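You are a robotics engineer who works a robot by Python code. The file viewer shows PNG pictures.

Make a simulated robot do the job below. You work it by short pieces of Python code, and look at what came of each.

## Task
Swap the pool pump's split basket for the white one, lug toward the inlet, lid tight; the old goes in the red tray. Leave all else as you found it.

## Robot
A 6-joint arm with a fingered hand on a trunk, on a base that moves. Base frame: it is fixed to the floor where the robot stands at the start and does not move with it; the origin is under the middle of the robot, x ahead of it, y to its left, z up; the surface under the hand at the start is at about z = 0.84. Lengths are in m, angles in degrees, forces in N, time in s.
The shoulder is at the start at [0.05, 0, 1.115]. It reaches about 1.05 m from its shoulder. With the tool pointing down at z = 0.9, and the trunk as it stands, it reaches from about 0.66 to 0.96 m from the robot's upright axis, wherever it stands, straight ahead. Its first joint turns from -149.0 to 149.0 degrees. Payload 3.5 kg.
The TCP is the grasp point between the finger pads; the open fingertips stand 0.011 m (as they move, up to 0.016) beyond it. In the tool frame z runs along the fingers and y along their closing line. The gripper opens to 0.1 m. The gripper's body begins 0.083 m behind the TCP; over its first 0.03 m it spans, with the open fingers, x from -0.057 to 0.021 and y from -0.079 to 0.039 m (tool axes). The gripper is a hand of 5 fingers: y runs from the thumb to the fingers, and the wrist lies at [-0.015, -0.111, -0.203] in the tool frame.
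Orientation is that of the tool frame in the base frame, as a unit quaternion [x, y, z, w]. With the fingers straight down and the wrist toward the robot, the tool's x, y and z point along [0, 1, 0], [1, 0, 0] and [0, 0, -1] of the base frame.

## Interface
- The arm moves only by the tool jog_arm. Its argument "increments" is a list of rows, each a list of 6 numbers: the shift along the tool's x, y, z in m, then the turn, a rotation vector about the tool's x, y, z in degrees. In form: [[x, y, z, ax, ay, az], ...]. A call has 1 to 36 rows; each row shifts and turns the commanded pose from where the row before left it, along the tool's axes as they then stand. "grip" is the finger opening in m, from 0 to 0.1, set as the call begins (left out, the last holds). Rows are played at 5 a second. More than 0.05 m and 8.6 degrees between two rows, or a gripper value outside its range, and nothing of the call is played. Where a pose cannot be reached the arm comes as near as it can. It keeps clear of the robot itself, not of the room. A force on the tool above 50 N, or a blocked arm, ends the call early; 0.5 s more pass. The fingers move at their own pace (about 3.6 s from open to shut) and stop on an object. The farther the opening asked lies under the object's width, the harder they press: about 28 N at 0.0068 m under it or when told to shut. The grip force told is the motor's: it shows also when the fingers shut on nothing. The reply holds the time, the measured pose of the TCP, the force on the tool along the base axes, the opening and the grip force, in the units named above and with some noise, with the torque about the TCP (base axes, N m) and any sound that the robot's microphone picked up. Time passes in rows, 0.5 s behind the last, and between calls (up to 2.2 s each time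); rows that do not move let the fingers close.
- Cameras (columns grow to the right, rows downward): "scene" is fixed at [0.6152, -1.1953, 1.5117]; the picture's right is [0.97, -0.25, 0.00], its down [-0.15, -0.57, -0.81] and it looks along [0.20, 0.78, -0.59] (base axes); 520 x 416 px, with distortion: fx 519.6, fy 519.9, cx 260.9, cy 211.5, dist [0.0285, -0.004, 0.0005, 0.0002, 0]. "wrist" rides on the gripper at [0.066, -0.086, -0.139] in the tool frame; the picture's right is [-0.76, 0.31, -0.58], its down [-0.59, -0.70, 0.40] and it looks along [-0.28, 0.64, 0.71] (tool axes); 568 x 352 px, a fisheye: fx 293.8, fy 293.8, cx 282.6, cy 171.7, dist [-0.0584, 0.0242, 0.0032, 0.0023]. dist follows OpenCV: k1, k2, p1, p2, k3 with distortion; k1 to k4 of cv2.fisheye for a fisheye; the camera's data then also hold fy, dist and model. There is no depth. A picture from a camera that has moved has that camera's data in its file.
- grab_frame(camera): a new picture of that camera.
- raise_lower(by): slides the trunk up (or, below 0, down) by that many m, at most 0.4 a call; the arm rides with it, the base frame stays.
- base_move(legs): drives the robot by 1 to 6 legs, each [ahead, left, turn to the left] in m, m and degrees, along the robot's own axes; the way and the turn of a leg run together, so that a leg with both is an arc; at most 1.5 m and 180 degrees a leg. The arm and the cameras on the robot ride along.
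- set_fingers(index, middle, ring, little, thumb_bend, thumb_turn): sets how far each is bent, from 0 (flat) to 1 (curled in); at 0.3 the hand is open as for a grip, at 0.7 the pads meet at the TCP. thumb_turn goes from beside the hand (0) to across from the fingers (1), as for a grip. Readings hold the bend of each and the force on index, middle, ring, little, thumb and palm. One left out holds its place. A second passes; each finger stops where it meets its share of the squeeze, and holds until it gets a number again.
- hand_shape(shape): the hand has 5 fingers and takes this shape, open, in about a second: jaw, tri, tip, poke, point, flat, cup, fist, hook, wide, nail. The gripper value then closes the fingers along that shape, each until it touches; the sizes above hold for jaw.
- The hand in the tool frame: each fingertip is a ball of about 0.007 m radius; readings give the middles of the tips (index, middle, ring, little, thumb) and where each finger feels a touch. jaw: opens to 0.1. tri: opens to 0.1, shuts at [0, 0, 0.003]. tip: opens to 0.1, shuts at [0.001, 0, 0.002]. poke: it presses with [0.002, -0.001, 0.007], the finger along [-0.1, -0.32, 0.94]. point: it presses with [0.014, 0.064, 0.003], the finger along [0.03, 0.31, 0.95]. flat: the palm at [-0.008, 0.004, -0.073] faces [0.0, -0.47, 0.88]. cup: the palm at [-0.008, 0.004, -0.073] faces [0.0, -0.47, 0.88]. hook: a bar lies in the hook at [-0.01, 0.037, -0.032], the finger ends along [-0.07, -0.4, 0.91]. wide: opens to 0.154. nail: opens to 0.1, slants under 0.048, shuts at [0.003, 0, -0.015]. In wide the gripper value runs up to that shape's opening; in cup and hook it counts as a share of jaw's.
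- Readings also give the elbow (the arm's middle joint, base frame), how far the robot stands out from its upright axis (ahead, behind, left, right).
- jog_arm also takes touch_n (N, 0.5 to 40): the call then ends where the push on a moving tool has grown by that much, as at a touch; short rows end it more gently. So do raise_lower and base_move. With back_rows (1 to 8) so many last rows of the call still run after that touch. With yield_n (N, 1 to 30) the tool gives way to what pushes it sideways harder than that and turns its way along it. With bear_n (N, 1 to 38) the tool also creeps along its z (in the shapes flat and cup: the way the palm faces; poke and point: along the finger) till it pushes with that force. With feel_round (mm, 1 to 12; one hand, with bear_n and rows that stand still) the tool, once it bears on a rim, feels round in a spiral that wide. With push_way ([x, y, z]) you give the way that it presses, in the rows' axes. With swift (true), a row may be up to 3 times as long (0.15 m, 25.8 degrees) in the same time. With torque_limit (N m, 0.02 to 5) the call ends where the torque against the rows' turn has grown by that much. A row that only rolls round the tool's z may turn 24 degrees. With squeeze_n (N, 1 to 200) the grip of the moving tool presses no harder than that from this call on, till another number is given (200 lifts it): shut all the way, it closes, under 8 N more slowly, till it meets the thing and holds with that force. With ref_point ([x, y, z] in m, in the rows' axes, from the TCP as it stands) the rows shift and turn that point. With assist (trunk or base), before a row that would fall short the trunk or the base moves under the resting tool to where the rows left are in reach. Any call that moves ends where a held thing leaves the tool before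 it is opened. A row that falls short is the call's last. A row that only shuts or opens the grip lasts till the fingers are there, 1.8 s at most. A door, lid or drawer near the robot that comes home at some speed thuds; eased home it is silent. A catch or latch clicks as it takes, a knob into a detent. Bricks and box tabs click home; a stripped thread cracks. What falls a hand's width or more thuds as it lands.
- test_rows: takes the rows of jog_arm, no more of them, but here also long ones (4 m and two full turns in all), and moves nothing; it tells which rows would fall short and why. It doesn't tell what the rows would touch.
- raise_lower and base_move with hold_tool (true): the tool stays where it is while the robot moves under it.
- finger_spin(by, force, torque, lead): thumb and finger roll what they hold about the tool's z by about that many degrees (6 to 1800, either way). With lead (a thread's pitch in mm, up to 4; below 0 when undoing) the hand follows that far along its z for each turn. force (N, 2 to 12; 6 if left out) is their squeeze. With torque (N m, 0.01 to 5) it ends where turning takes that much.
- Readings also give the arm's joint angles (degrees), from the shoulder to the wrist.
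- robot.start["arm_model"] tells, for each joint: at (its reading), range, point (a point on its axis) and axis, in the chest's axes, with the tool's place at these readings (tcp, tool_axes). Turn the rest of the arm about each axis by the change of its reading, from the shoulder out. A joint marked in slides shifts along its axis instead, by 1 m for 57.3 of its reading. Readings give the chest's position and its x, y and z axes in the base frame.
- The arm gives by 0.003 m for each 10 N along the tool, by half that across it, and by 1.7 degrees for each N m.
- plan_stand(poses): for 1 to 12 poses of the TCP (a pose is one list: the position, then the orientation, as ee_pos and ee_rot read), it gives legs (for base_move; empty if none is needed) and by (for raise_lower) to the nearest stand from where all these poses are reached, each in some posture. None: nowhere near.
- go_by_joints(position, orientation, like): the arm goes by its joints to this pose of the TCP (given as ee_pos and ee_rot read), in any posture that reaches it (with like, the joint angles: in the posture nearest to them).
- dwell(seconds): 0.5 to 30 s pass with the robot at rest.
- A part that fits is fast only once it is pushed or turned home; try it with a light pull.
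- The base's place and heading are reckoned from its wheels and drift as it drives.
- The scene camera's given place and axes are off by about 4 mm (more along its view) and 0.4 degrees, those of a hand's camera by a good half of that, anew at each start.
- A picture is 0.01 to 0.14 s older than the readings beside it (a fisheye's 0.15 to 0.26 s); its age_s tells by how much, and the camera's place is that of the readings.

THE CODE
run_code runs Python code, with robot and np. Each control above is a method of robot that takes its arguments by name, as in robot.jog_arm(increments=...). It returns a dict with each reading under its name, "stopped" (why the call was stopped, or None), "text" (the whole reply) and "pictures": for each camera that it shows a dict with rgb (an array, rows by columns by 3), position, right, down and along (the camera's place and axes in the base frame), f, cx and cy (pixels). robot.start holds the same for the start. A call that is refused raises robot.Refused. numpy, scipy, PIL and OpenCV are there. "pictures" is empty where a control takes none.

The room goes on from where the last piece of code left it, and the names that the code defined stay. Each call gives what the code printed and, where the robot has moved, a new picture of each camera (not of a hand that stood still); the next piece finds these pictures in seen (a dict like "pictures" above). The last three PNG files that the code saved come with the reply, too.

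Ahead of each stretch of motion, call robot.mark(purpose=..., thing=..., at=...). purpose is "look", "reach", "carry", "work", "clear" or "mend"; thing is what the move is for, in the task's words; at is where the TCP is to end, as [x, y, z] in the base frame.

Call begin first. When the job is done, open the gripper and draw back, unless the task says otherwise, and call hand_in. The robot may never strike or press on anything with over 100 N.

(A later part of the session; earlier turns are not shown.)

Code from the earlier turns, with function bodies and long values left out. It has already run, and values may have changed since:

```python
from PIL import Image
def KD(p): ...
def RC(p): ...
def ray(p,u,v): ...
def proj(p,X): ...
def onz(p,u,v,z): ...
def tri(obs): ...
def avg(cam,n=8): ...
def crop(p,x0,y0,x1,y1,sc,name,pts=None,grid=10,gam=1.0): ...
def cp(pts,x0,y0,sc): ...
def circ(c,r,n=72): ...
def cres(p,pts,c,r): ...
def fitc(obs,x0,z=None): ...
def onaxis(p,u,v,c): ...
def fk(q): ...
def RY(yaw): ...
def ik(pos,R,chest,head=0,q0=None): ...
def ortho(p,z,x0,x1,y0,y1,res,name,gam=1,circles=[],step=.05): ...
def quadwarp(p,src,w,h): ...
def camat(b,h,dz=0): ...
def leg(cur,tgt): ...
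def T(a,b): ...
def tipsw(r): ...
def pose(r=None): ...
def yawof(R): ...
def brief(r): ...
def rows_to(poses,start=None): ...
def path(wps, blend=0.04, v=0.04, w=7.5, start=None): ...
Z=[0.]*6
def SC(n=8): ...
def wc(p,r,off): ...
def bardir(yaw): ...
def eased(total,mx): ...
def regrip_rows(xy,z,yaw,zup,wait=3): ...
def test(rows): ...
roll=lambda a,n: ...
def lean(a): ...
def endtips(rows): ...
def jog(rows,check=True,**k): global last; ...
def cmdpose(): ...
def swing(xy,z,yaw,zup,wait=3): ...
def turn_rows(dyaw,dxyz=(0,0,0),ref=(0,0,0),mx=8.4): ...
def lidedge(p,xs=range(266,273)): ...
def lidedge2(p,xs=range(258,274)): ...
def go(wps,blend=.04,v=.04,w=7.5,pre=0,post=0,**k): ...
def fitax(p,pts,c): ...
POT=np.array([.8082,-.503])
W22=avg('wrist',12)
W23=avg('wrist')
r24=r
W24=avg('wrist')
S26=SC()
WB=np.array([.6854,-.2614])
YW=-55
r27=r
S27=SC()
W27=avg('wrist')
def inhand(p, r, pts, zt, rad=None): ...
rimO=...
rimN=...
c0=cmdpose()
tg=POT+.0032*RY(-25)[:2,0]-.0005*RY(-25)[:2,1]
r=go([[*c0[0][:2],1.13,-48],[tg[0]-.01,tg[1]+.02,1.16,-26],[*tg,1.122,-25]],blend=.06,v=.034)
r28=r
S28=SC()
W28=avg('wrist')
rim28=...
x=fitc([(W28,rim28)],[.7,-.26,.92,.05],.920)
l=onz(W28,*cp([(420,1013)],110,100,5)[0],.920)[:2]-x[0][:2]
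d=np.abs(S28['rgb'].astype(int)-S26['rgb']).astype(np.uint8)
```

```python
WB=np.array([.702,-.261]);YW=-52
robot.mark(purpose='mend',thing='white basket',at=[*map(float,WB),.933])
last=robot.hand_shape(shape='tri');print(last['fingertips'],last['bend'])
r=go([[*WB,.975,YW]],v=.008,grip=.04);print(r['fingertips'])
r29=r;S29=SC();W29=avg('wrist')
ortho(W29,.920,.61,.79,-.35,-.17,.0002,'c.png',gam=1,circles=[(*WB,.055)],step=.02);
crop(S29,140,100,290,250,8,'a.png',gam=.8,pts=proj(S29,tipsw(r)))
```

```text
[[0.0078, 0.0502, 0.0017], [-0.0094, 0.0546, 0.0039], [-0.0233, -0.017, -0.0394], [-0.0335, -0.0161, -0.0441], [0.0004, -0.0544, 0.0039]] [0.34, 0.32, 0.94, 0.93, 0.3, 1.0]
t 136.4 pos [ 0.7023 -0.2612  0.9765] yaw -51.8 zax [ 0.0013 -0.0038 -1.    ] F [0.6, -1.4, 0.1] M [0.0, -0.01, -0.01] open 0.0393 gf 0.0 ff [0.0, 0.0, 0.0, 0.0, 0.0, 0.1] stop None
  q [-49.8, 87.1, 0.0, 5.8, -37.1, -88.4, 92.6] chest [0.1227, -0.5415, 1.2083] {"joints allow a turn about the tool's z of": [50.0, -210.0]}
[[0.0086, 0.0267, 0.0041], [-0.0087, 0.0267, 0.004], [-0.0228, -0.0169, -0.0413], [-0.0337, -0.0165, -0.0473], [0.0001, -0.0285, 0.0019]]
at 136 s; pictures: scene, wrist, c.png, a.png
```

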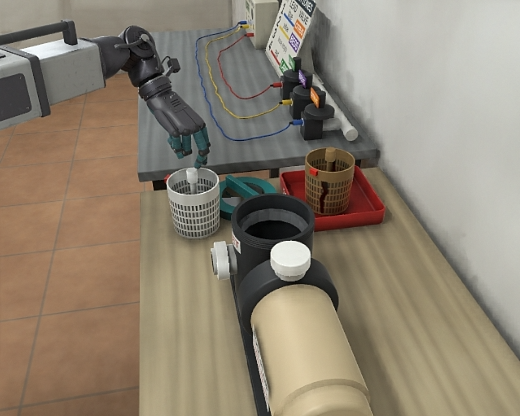

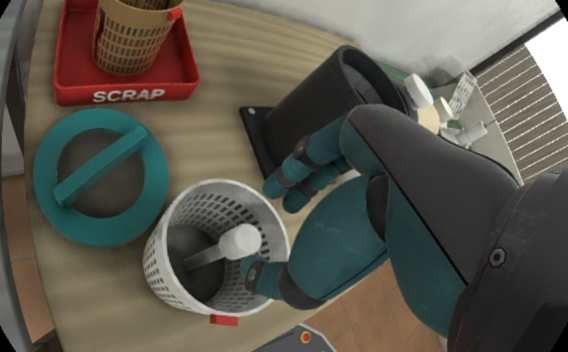

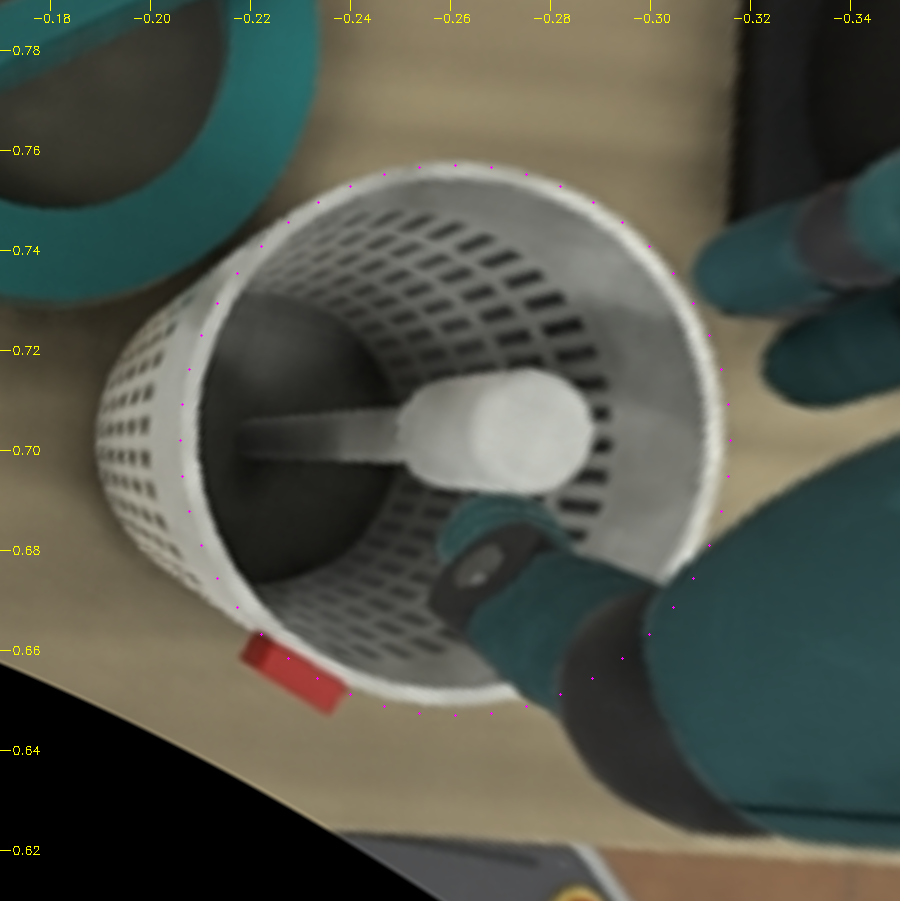

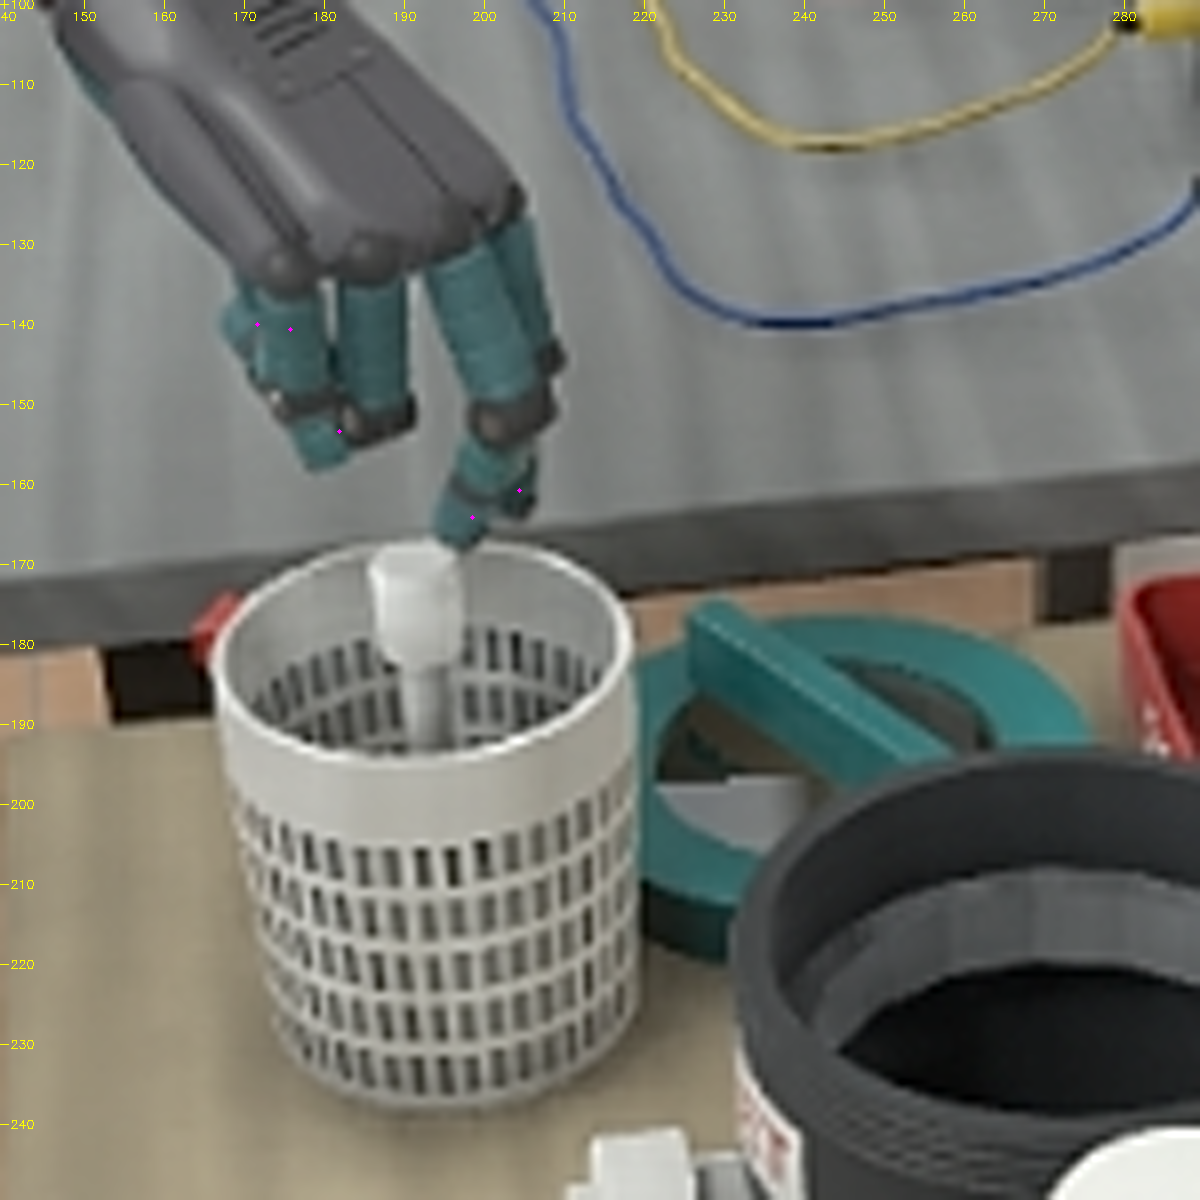

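```python
WB=np.array([.703,-.2618])
r=go([[*WB,.934,YW]],v=.012,grip=.034)
assert r['stopped'] is None
r=jog([Z]*9,grip=0.0,squeeze_n=15);print(r['fingertips'])
r30=r;W30=avg('wrist',4)
crop(W30,110,100,370,352,5,'a.png',gam=.9,grid=20)
ff=r['finger forces']
if ff[4]>10 and min(ff[:2])>3:
    c0=cmdpose()
    robot.mark(purpose='carry',thing='white basket',at=[*map(float,POT),.963])
    r=go([[c0[0][0]-.002,c0[0][1]-.001,.955,YW]],v=.006,post=2);print(r['fingertips'])
    r31=r;W31=avg('wrist');S31=SC()
    crop(W31,110,100,370,352,5,'b.png',gam=.9,grid=20)
    crop(S31,140,100,290,250,8,'c.png',gam=.8)
```

```text
t 137.8 pos [ 0.7021 -0.2623  0.9353] yaw -51.8 zax [ 0.0013 -0.0038 -1.    ] F [-0.6, 0.3, -0.3] M [-0.05, 0.04, -0.01] open 0.0343 gf 0.0 ff [0.0, 0.1, 0.0, 0.1, 0.0, 0.0] stop None
  q [-49.7, 83.2, 0.0, 6.0, -37.3, -85.2, 94.9] chest [0.1227, -0.5415, 1.2084] {"joints allow a turn about the tool's z of": [60.0, -220.0]}
t 141.3 pos [ 0.7022 -0.2623  0.9354] yaw -51.8 zax [ 0.0013 -0.0038 -1.    ] F [-0.2, -0.2, 0.7] M [-0.01, 0.03, -0.02] open 0.0149 gf 15.4 ff [5.5, 10.4, 0.0, 0.1, 13.3, 0.1] stop None
  q [-49.7, 83.2, 0.0, 6.0, -37.3, -85.2, 94.9] chest [0.1227, -0.5415, 1.2084] {'mean force': [-0.16, 0.05, 0.01], 'touch': [[0.0048, 0.0083, 0.0028], [-0.0058, 0.0102, 0.0037], None, None, [-0.001, -0.0099, 0.0026]], "joints allow a turn about the tool's z of": [60.0, -220.0]}
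[[0.008, 0.0123, 0.0025], [-0.0086, 0.0144, 0.0043], [-0.0234, -0.019, -0.0552], [-0.0318, -0.0173, -0.0629], [0.0004, -0.0152, 0.0028]]
t 143.2 pos [ 0.7004 -0.2622  0.9532] yaw -51.8 zax [ 0.0013 -0.0038 -1.    ] F [-0.9, -0.4, -1.4] M [0.0, 0.01, 0.01] open 0.0145 gf 15.2 ff [5.6, 10.5, 0.0, 0.0, 13.3, 0.1] stop None
  q [-49.8, 85.0, 0.0, 5.8, -37.2, -86.7, 93.9] chest [0.1228, -0.5415, 1.2083] {'mean force': [-0.04, -0.02, -0.7], 'touch': [[0.0052, 0.0083, 0.0023], [-0.0063, 0.0096, 0.0035], None, None, [-0.0002, -0.0102, 0.0038]], "joints allow a turn about the tool's z of": [50.0, -220.0]}
[[0.0081, 0.013, 0.003], [-0.0086, 0.0144, 0.0043], [-0.0234, -0.019, -0.0552], [-0.0318, -0.0173, -0.0629], [0.0004, -0.0152, 0.0028]]
at 143 s; pictures: scene, wrist, a.png, b.png, c.png
```

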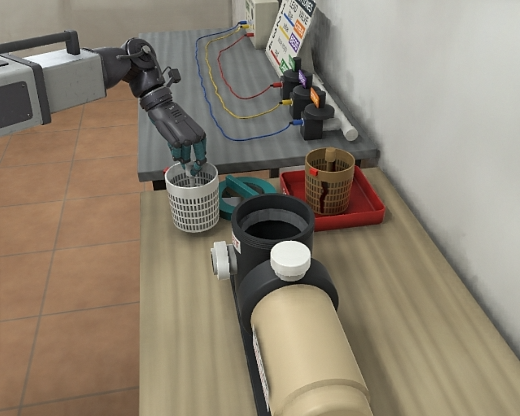

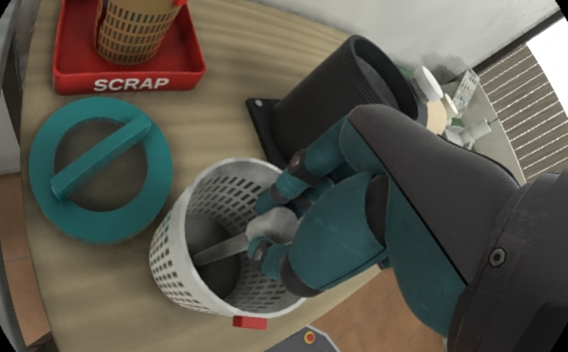

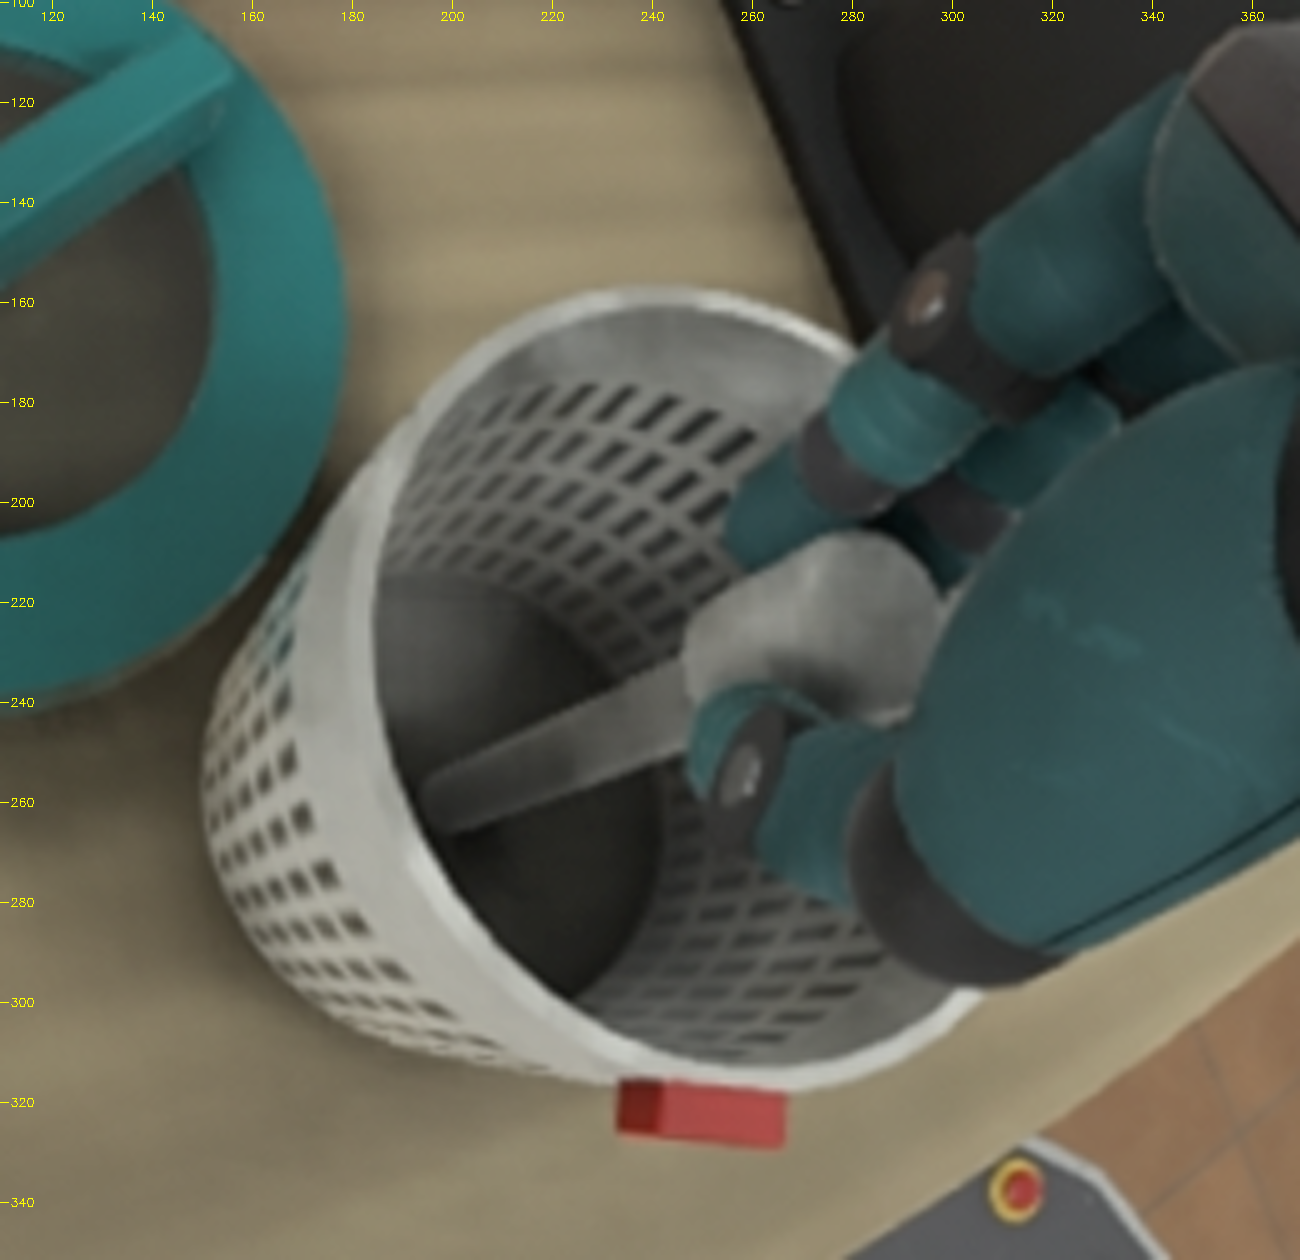

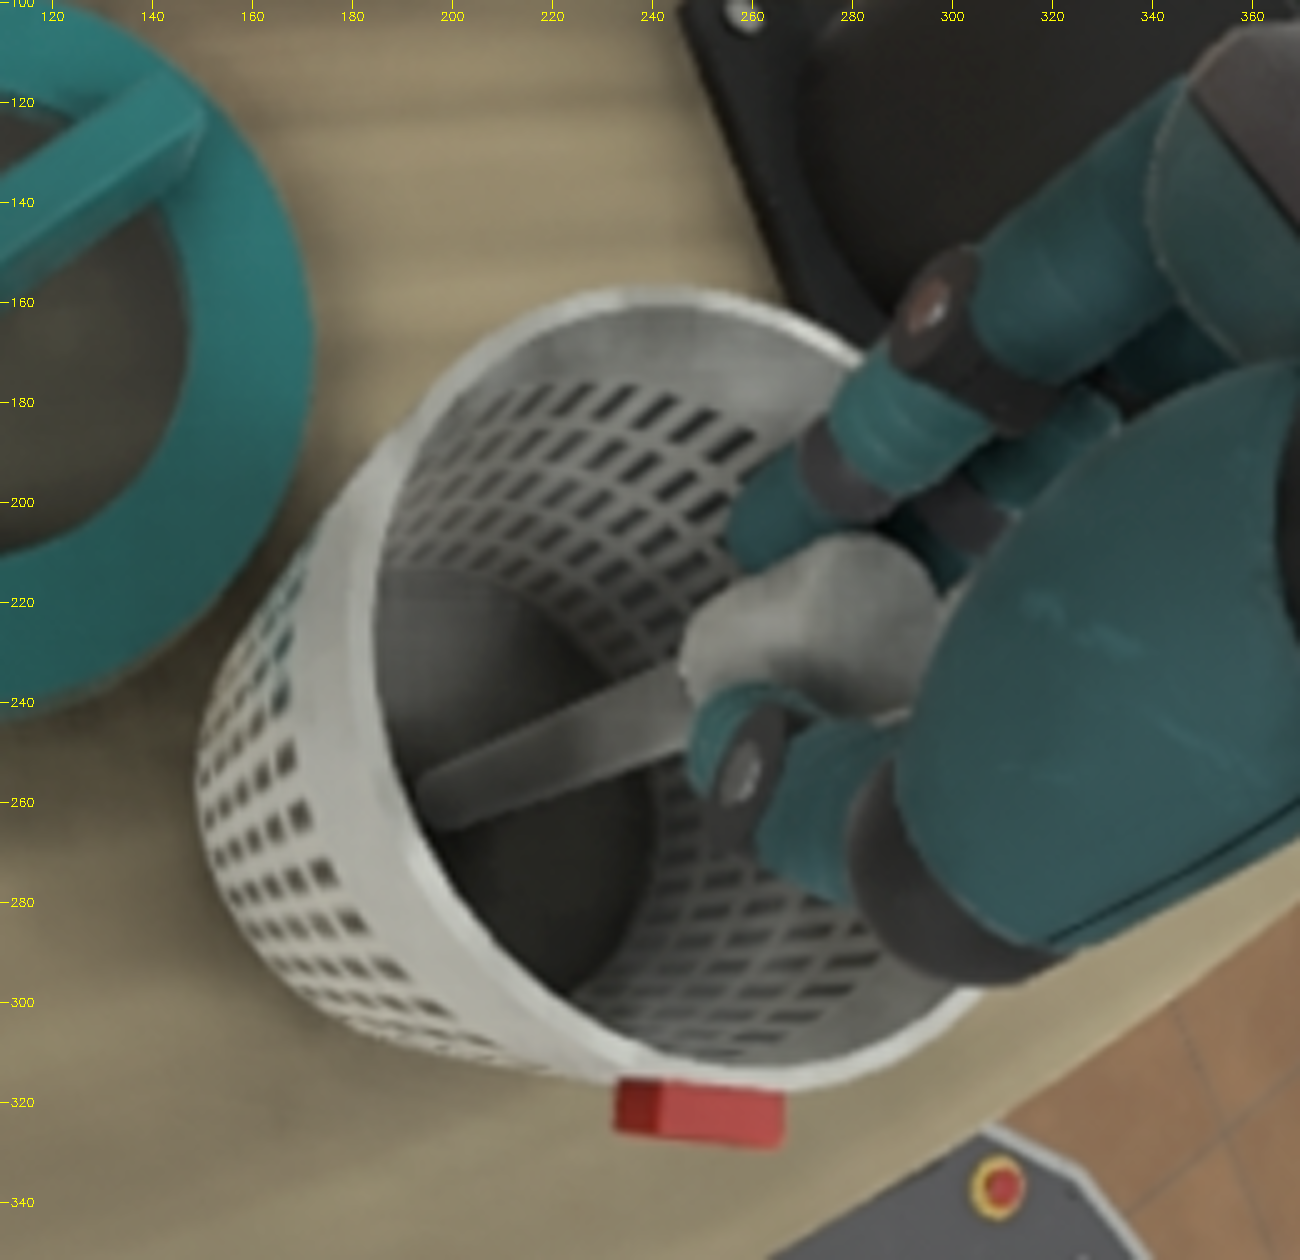

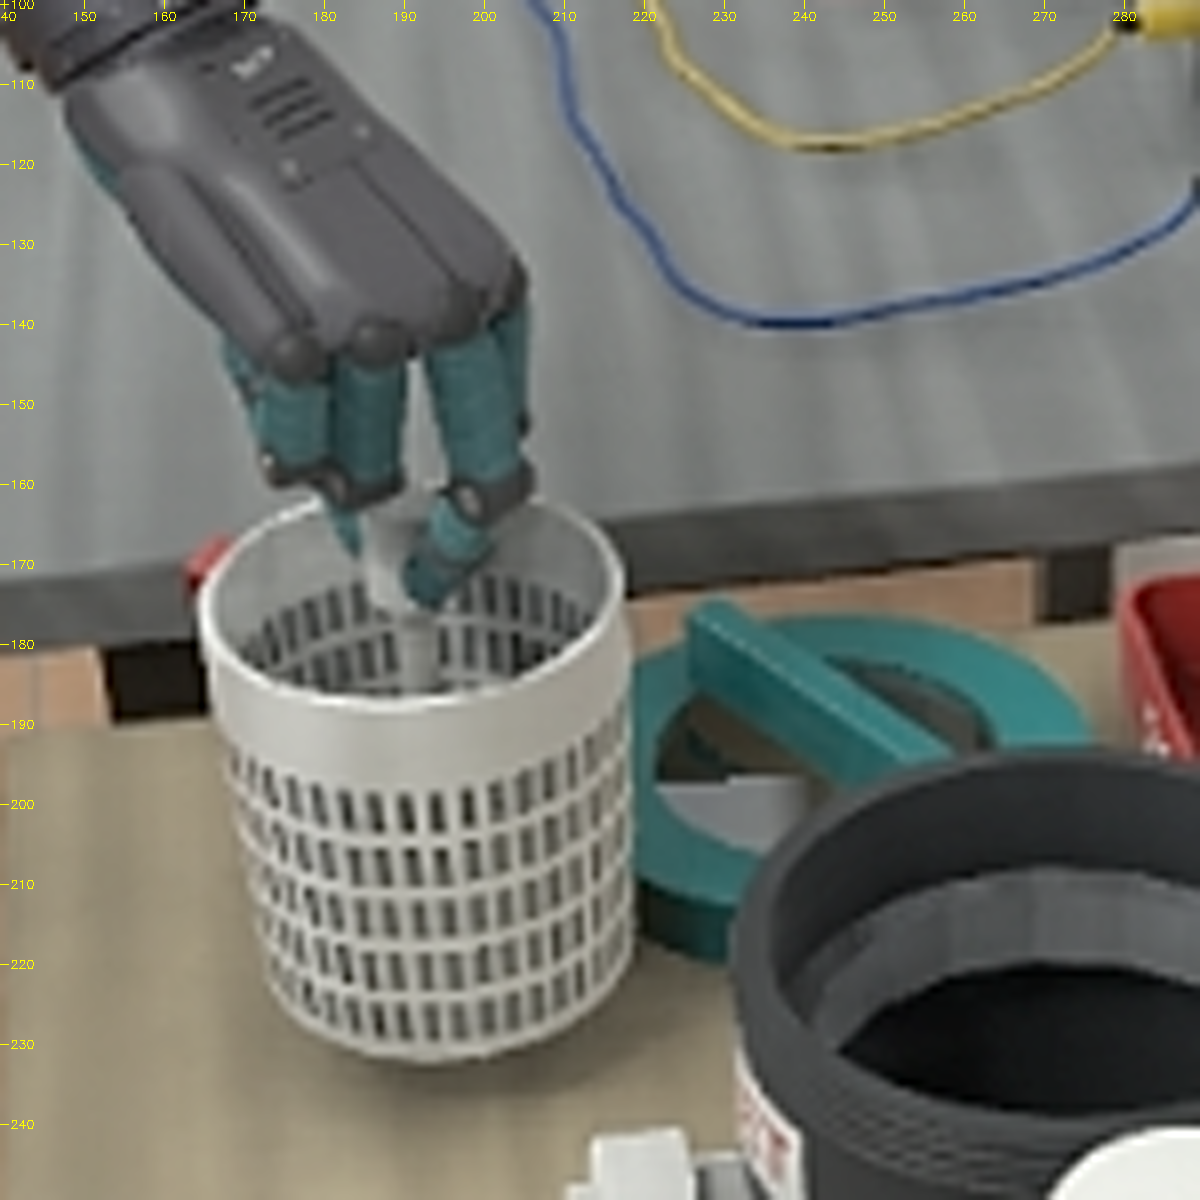

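```python
c0=cmdpose();tg=np.array([.8096,-.5027]);YI=-24.3
robot.mark(purpose='carry',thing='white basket',at=[*map(float,tg),.965])
r=go([[*c0[0][:2],1.14,-46],[tg[0]-.005,tg[1]+.01,1.155,YI-1],[*tg,1.122,YI]],blend=.06,v=.026)
r32=r;S32=SC();W32=avg('wrist')
crop(S32,200,100,350,260,8,'a.png',gam=.8,pts=np.r_[proj(S32,circ([*POT,.989],.047)),proj(S32,circ([*POT,1.107],.0535))])
crop(W32,110,100,370,352,5,'b.png',gam=.7,grid=20)
```

```text
t 147.6 pos [ 0.8092 -0.5049  1.1231] yaw -24.5 zax [ 0.0011 -0.0017 -1.    ] F [-0.3, -0.4, -1.2] M [0.0, 0.03, 0.0] open 0.015 gf 15.0 ff [3.8, 8.8, 0.0, 0.0, 12.4, 0.0] stop None
  q [-19.0, 102.3, 0.0, 3.9, -20.3, -71.2, 34.2] chest [0.1231, -0.5421, 1.2083] {'touch': [[0.0059, 0.0079, 0.0031], [-0.0079, 0.0098, 0.0034], None, None, [-0.0008, -0.0098, 0.003]], "joints allow a turn about the tool's z of": [80.0, -80.0]}
at 148 s; pictures: scene, wrist, a.png, b.png
```

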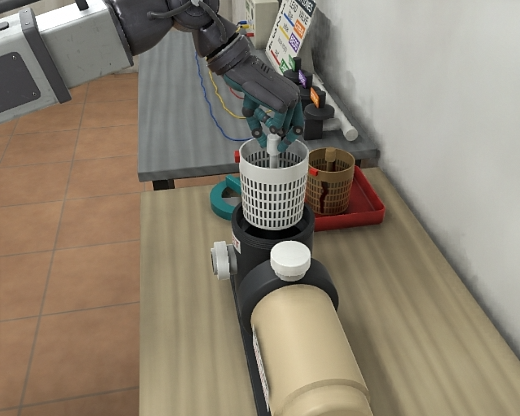

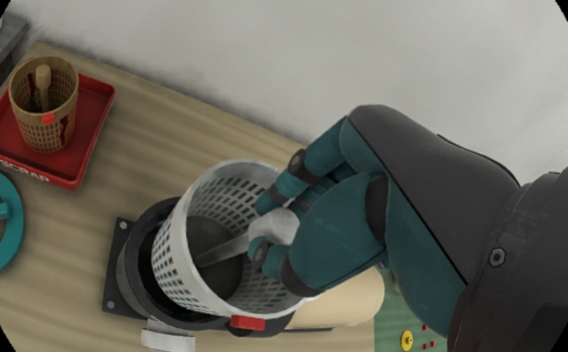

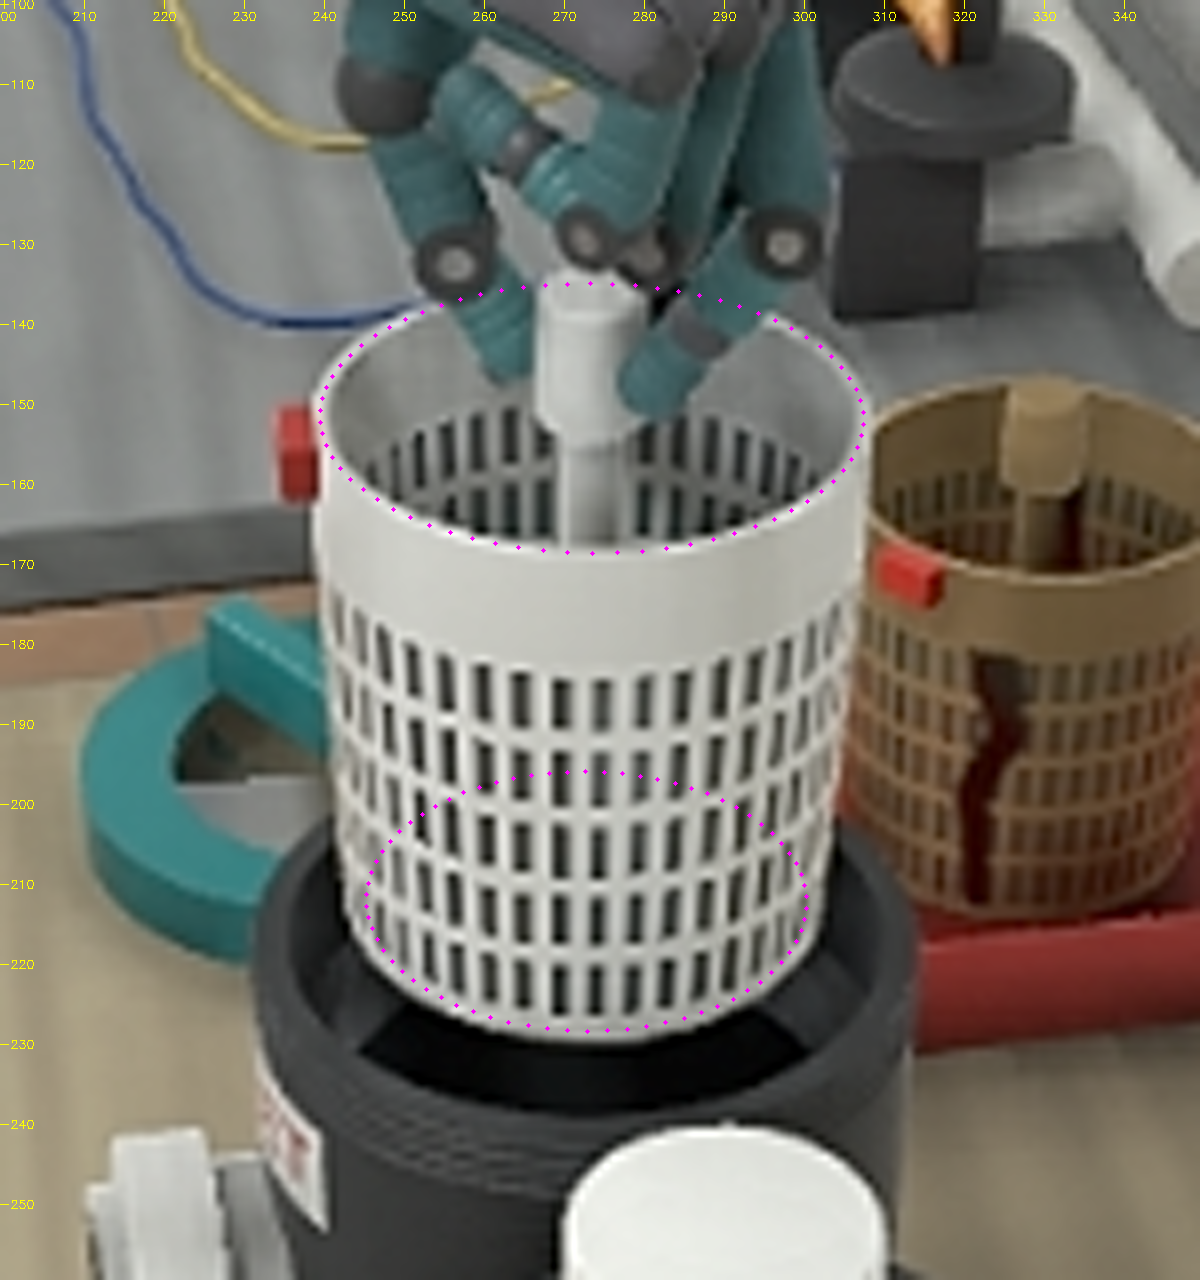

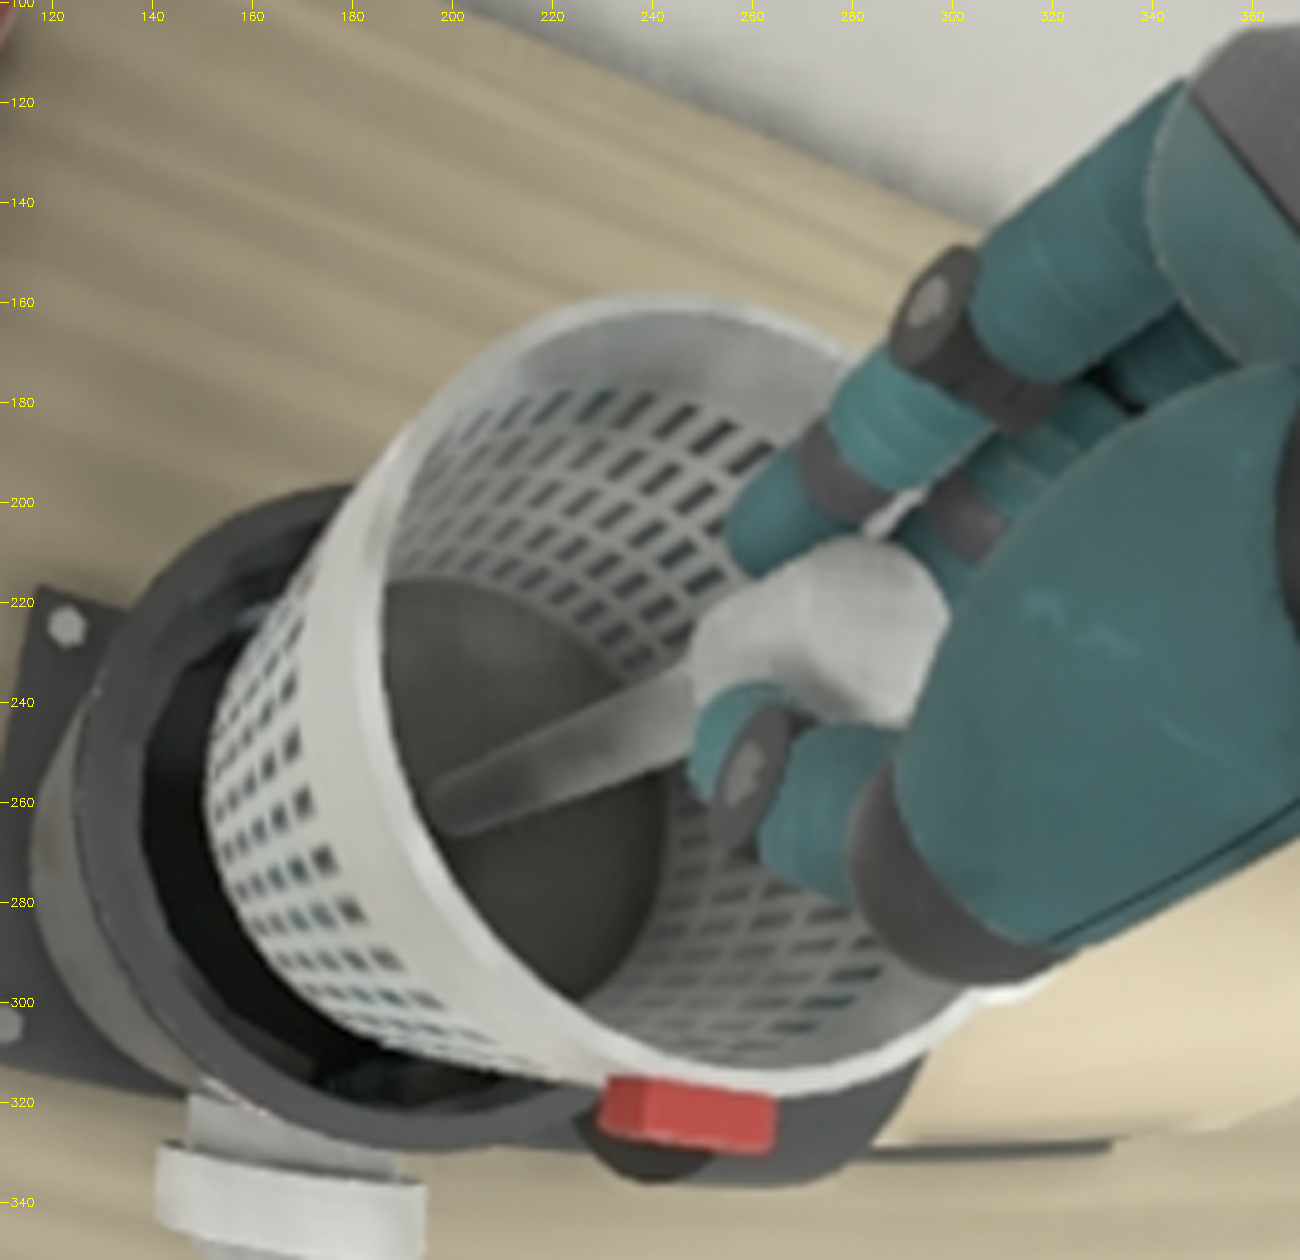

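```python
tg=np.array([.8099,-.5015]);YI=-21.8
r=go([[*tg,1.0,YI]],v=.02);print(r['fingertips'])
r33=r;S33=SC();W33=avg('wrist',12)
crop(S33,215,160,335,270,10,'a.png',gam=.8)
crop(W33,110,100,370,352,5,'b.png',gam=.6,grid=20)
zr=r['ee_pos'][2]-.0155
A=ortho(W33,zr,.72,.90,-.59,-.41,.00025,None,gam=.7,circles=[(*POT,.055)],step=.02)
B=ortho(W22,.95,.72,.90,-.59,-.41,.00025,None,gam=.5,circles=[(*POT,.055)],step=.02)
C=ortho(W23,.95,.72,.90,-.59,-.41,.00025,None,gam=.5,circles=[(*POT,.055)],step=.02)
D=ortho(W33,.95,.72,.90,-.59,-.41,.00025,None,gam=.4,circles=[(*POT,.055)],step=.02)
Image.fromarray(np.vstack([np.hstack([A,D]),np.hstack([B,C])])).save('c.png')
```

```text
t 149.7 pos [ 0.8096 -0.5015  0.9999] yaw -21.6 zax [-0.0005 -0.0028 -1.    ] F [-0.8, -0.8, -1.9] M [-0.04, -0.01, -0.02] open 0.0151 gf 15.4 ff [3.5, 10.3, 0.0, 0.0, 13.6, 0.1] stop None
  q [-18.7, 89.5, 0.0, 3.1, -20.9, -58.1, 36.1] chest [0.1232, -0.5421, 1.2083] {'touch': [[0.0043, 0.0086, 0.002], [-0.0078, 0.0094, 0.0044], None, None, [-0.0008, -0.0097, 0.0015]], "joints allow a turn about the tool's z of": [100.0, -150.0]}
[[0.0075, 0.012, 0.0032], [-0.0107, 0.0135, 0.0039], [-0.0234, -0.019, -0.0552], [-0.0318, -0.0173, -0.0629], [-0.0002, -0.0145, 0.0021]]
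at 150 s; pictures: scene, wrist, a.png, b.png, c.png
```

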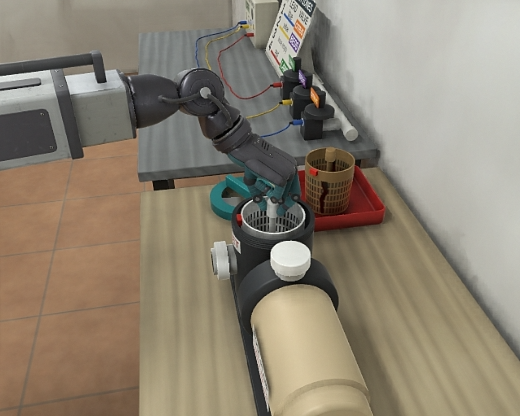

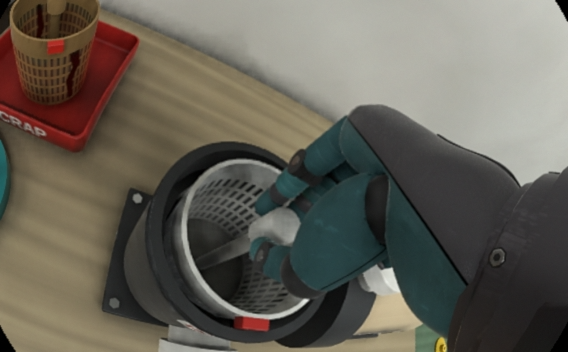

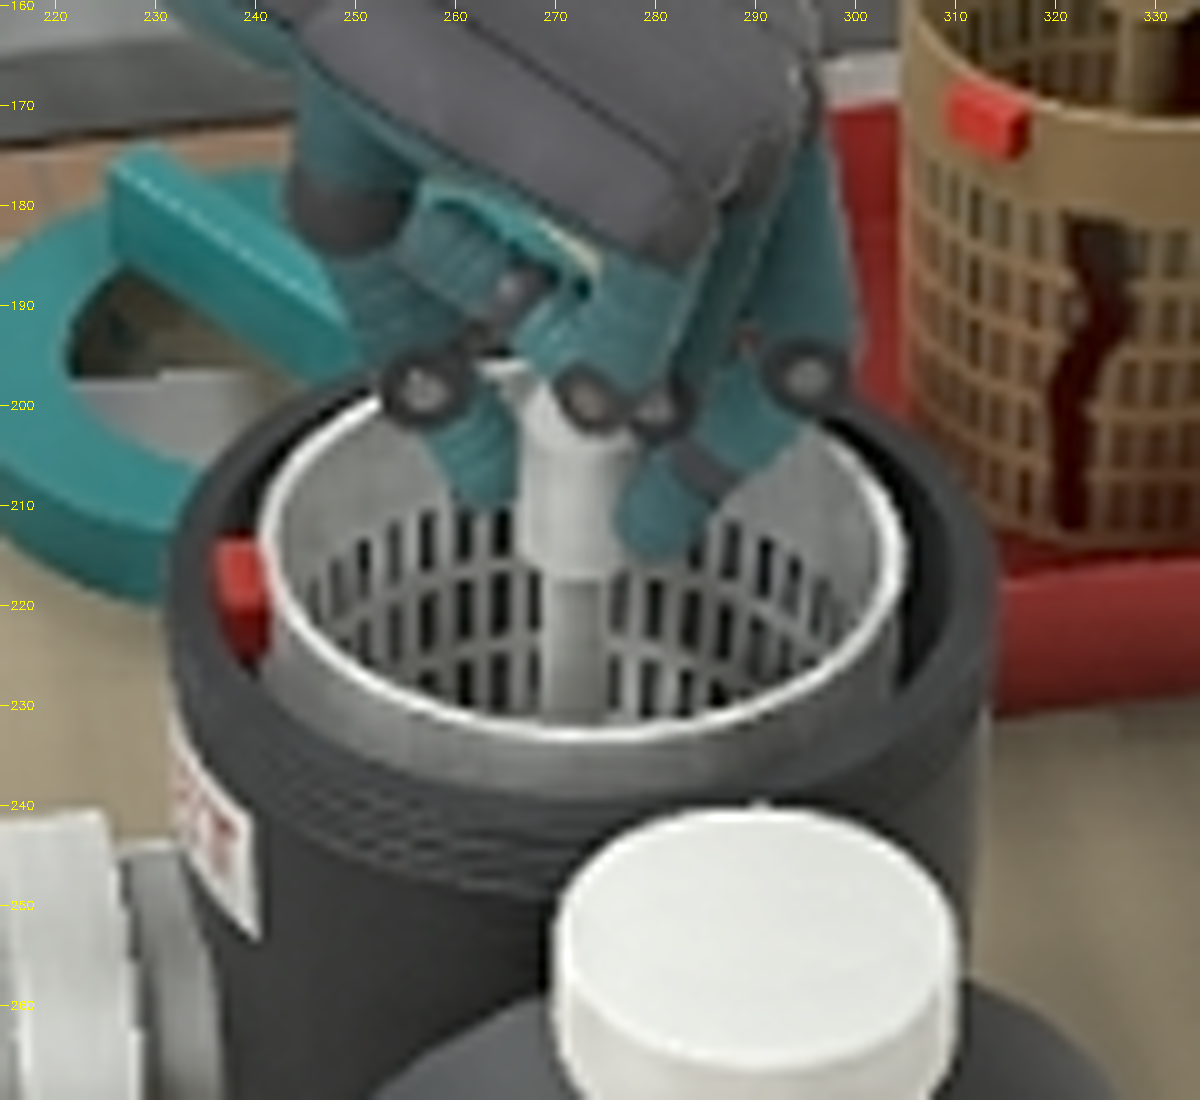

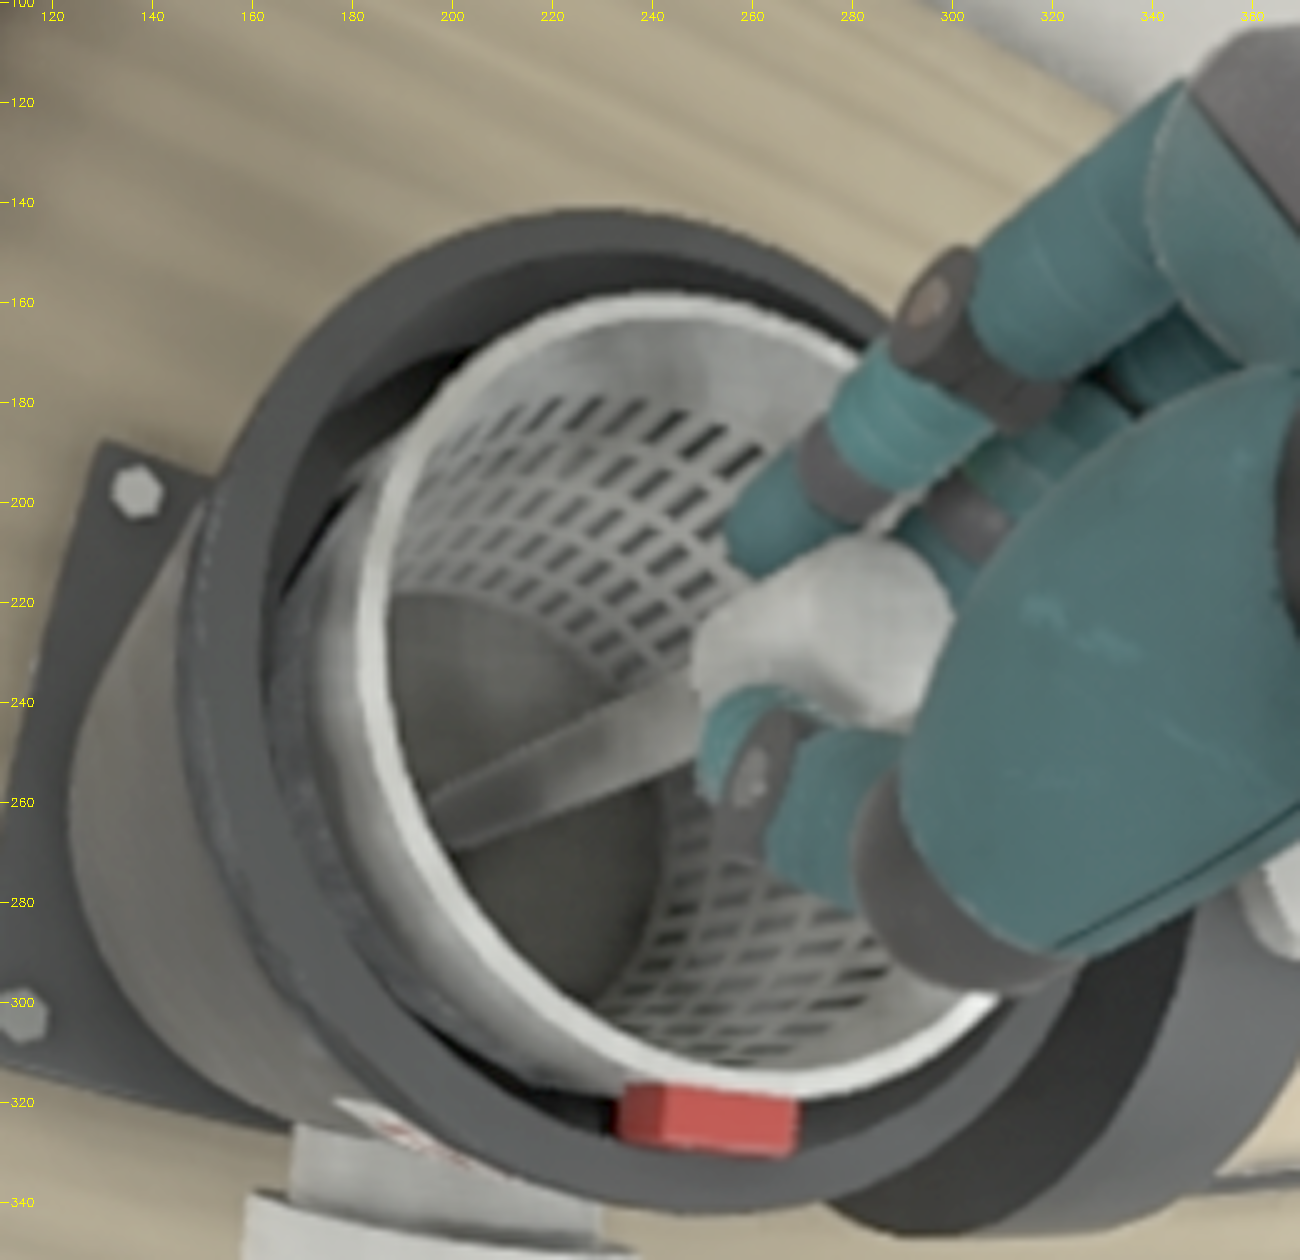

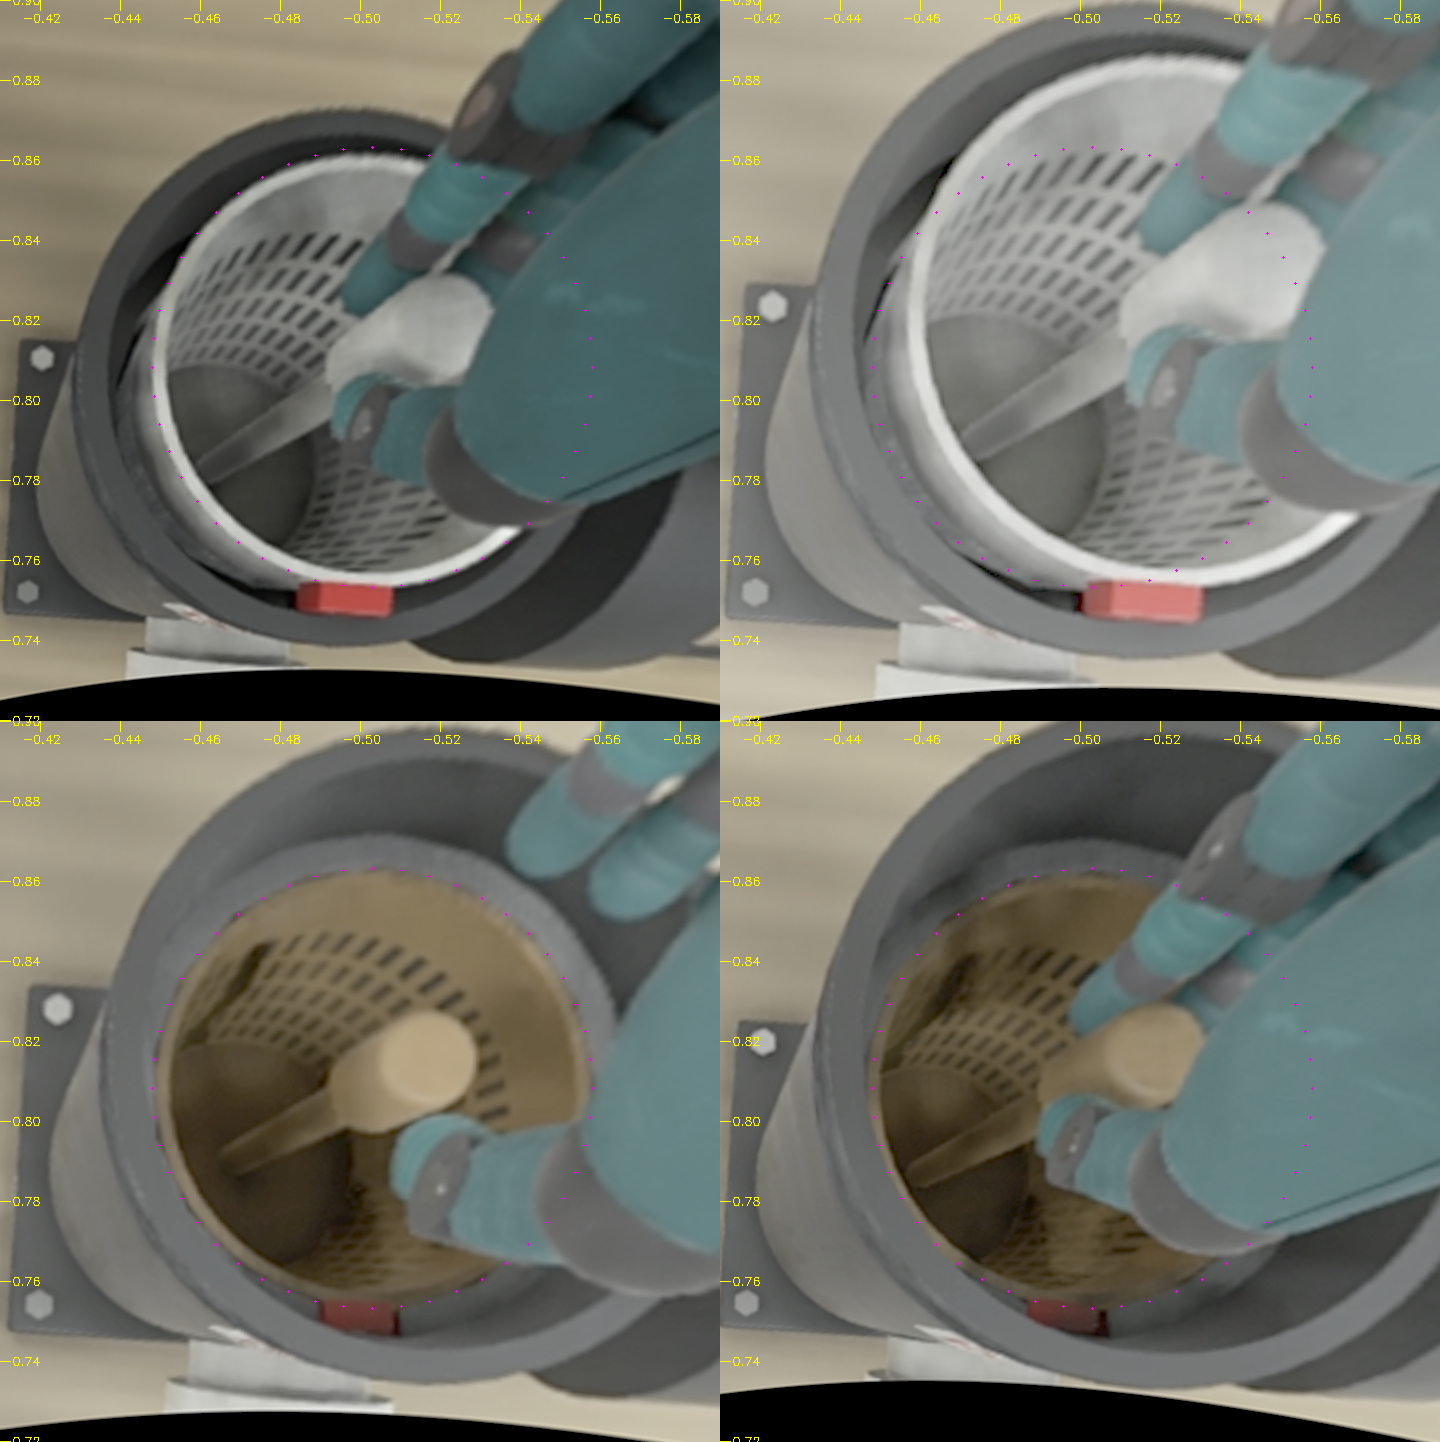

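```python
YI=-23.0
r=go([[*tg,.985,YI],[*tg,.959,YI]],blend=.003,v=.005,touch_n=4);print(r['fingertips'])
r34=r;S34=SC();W34=avg('wrist',12)
crop(S34,215,160,335,270,10,'a.png',gam=.8,pts=proj(S34,circ([*POT,.95],.0543)))
crop(W34,110,100,370,352,5,'b.png',gam=.6,grid=20)
```

```text
t 152.3 pos [ 0.8109 -0.5019  0.9657] yaw -23.0 zax [ 0.0044  0.0005 -1.    ] F [-0.2, 0.4, -1.0] M [-0.03, -0.03, 0.02] open 0.015 gf 15.2 ff [3.5, 10.0, 0.0, 0.0, 13.3, 0.0] stop stopped in row 11: the force on the tool changed by as much as was asked; the commanded pose now lies on the row's line, as far along as the tool got
  q [-19.0, 85.7, 0.0, 3.2, -22.6, -54.9, 39.5] chest [0.123, -0.5421, 1.2083] {'touch': [[0.0049, 0.0087, 0.003], [-0.0081, 0.0097, 0.004], None, None, [-0.001, -0.0095, 0.003]], "joints allow a turn about the tool's z of": [100.0, -160.0], 'stopped in row 11': "the force on the tool changed by as much as was asked; the commanded pose now lies on the row's line, as far along as the tool got"}
[[0.0075, 0.012, 0.0032], [-0.0107, 0.0135, 0.0039], [-0.0234, -0.019, -0.0552], [-0.0318, -0.0173, -0.0629], [-0.0007, -0.0145, 0.0032]]
at 152 s; pictures: scene, wrist, a.png, b.png
```

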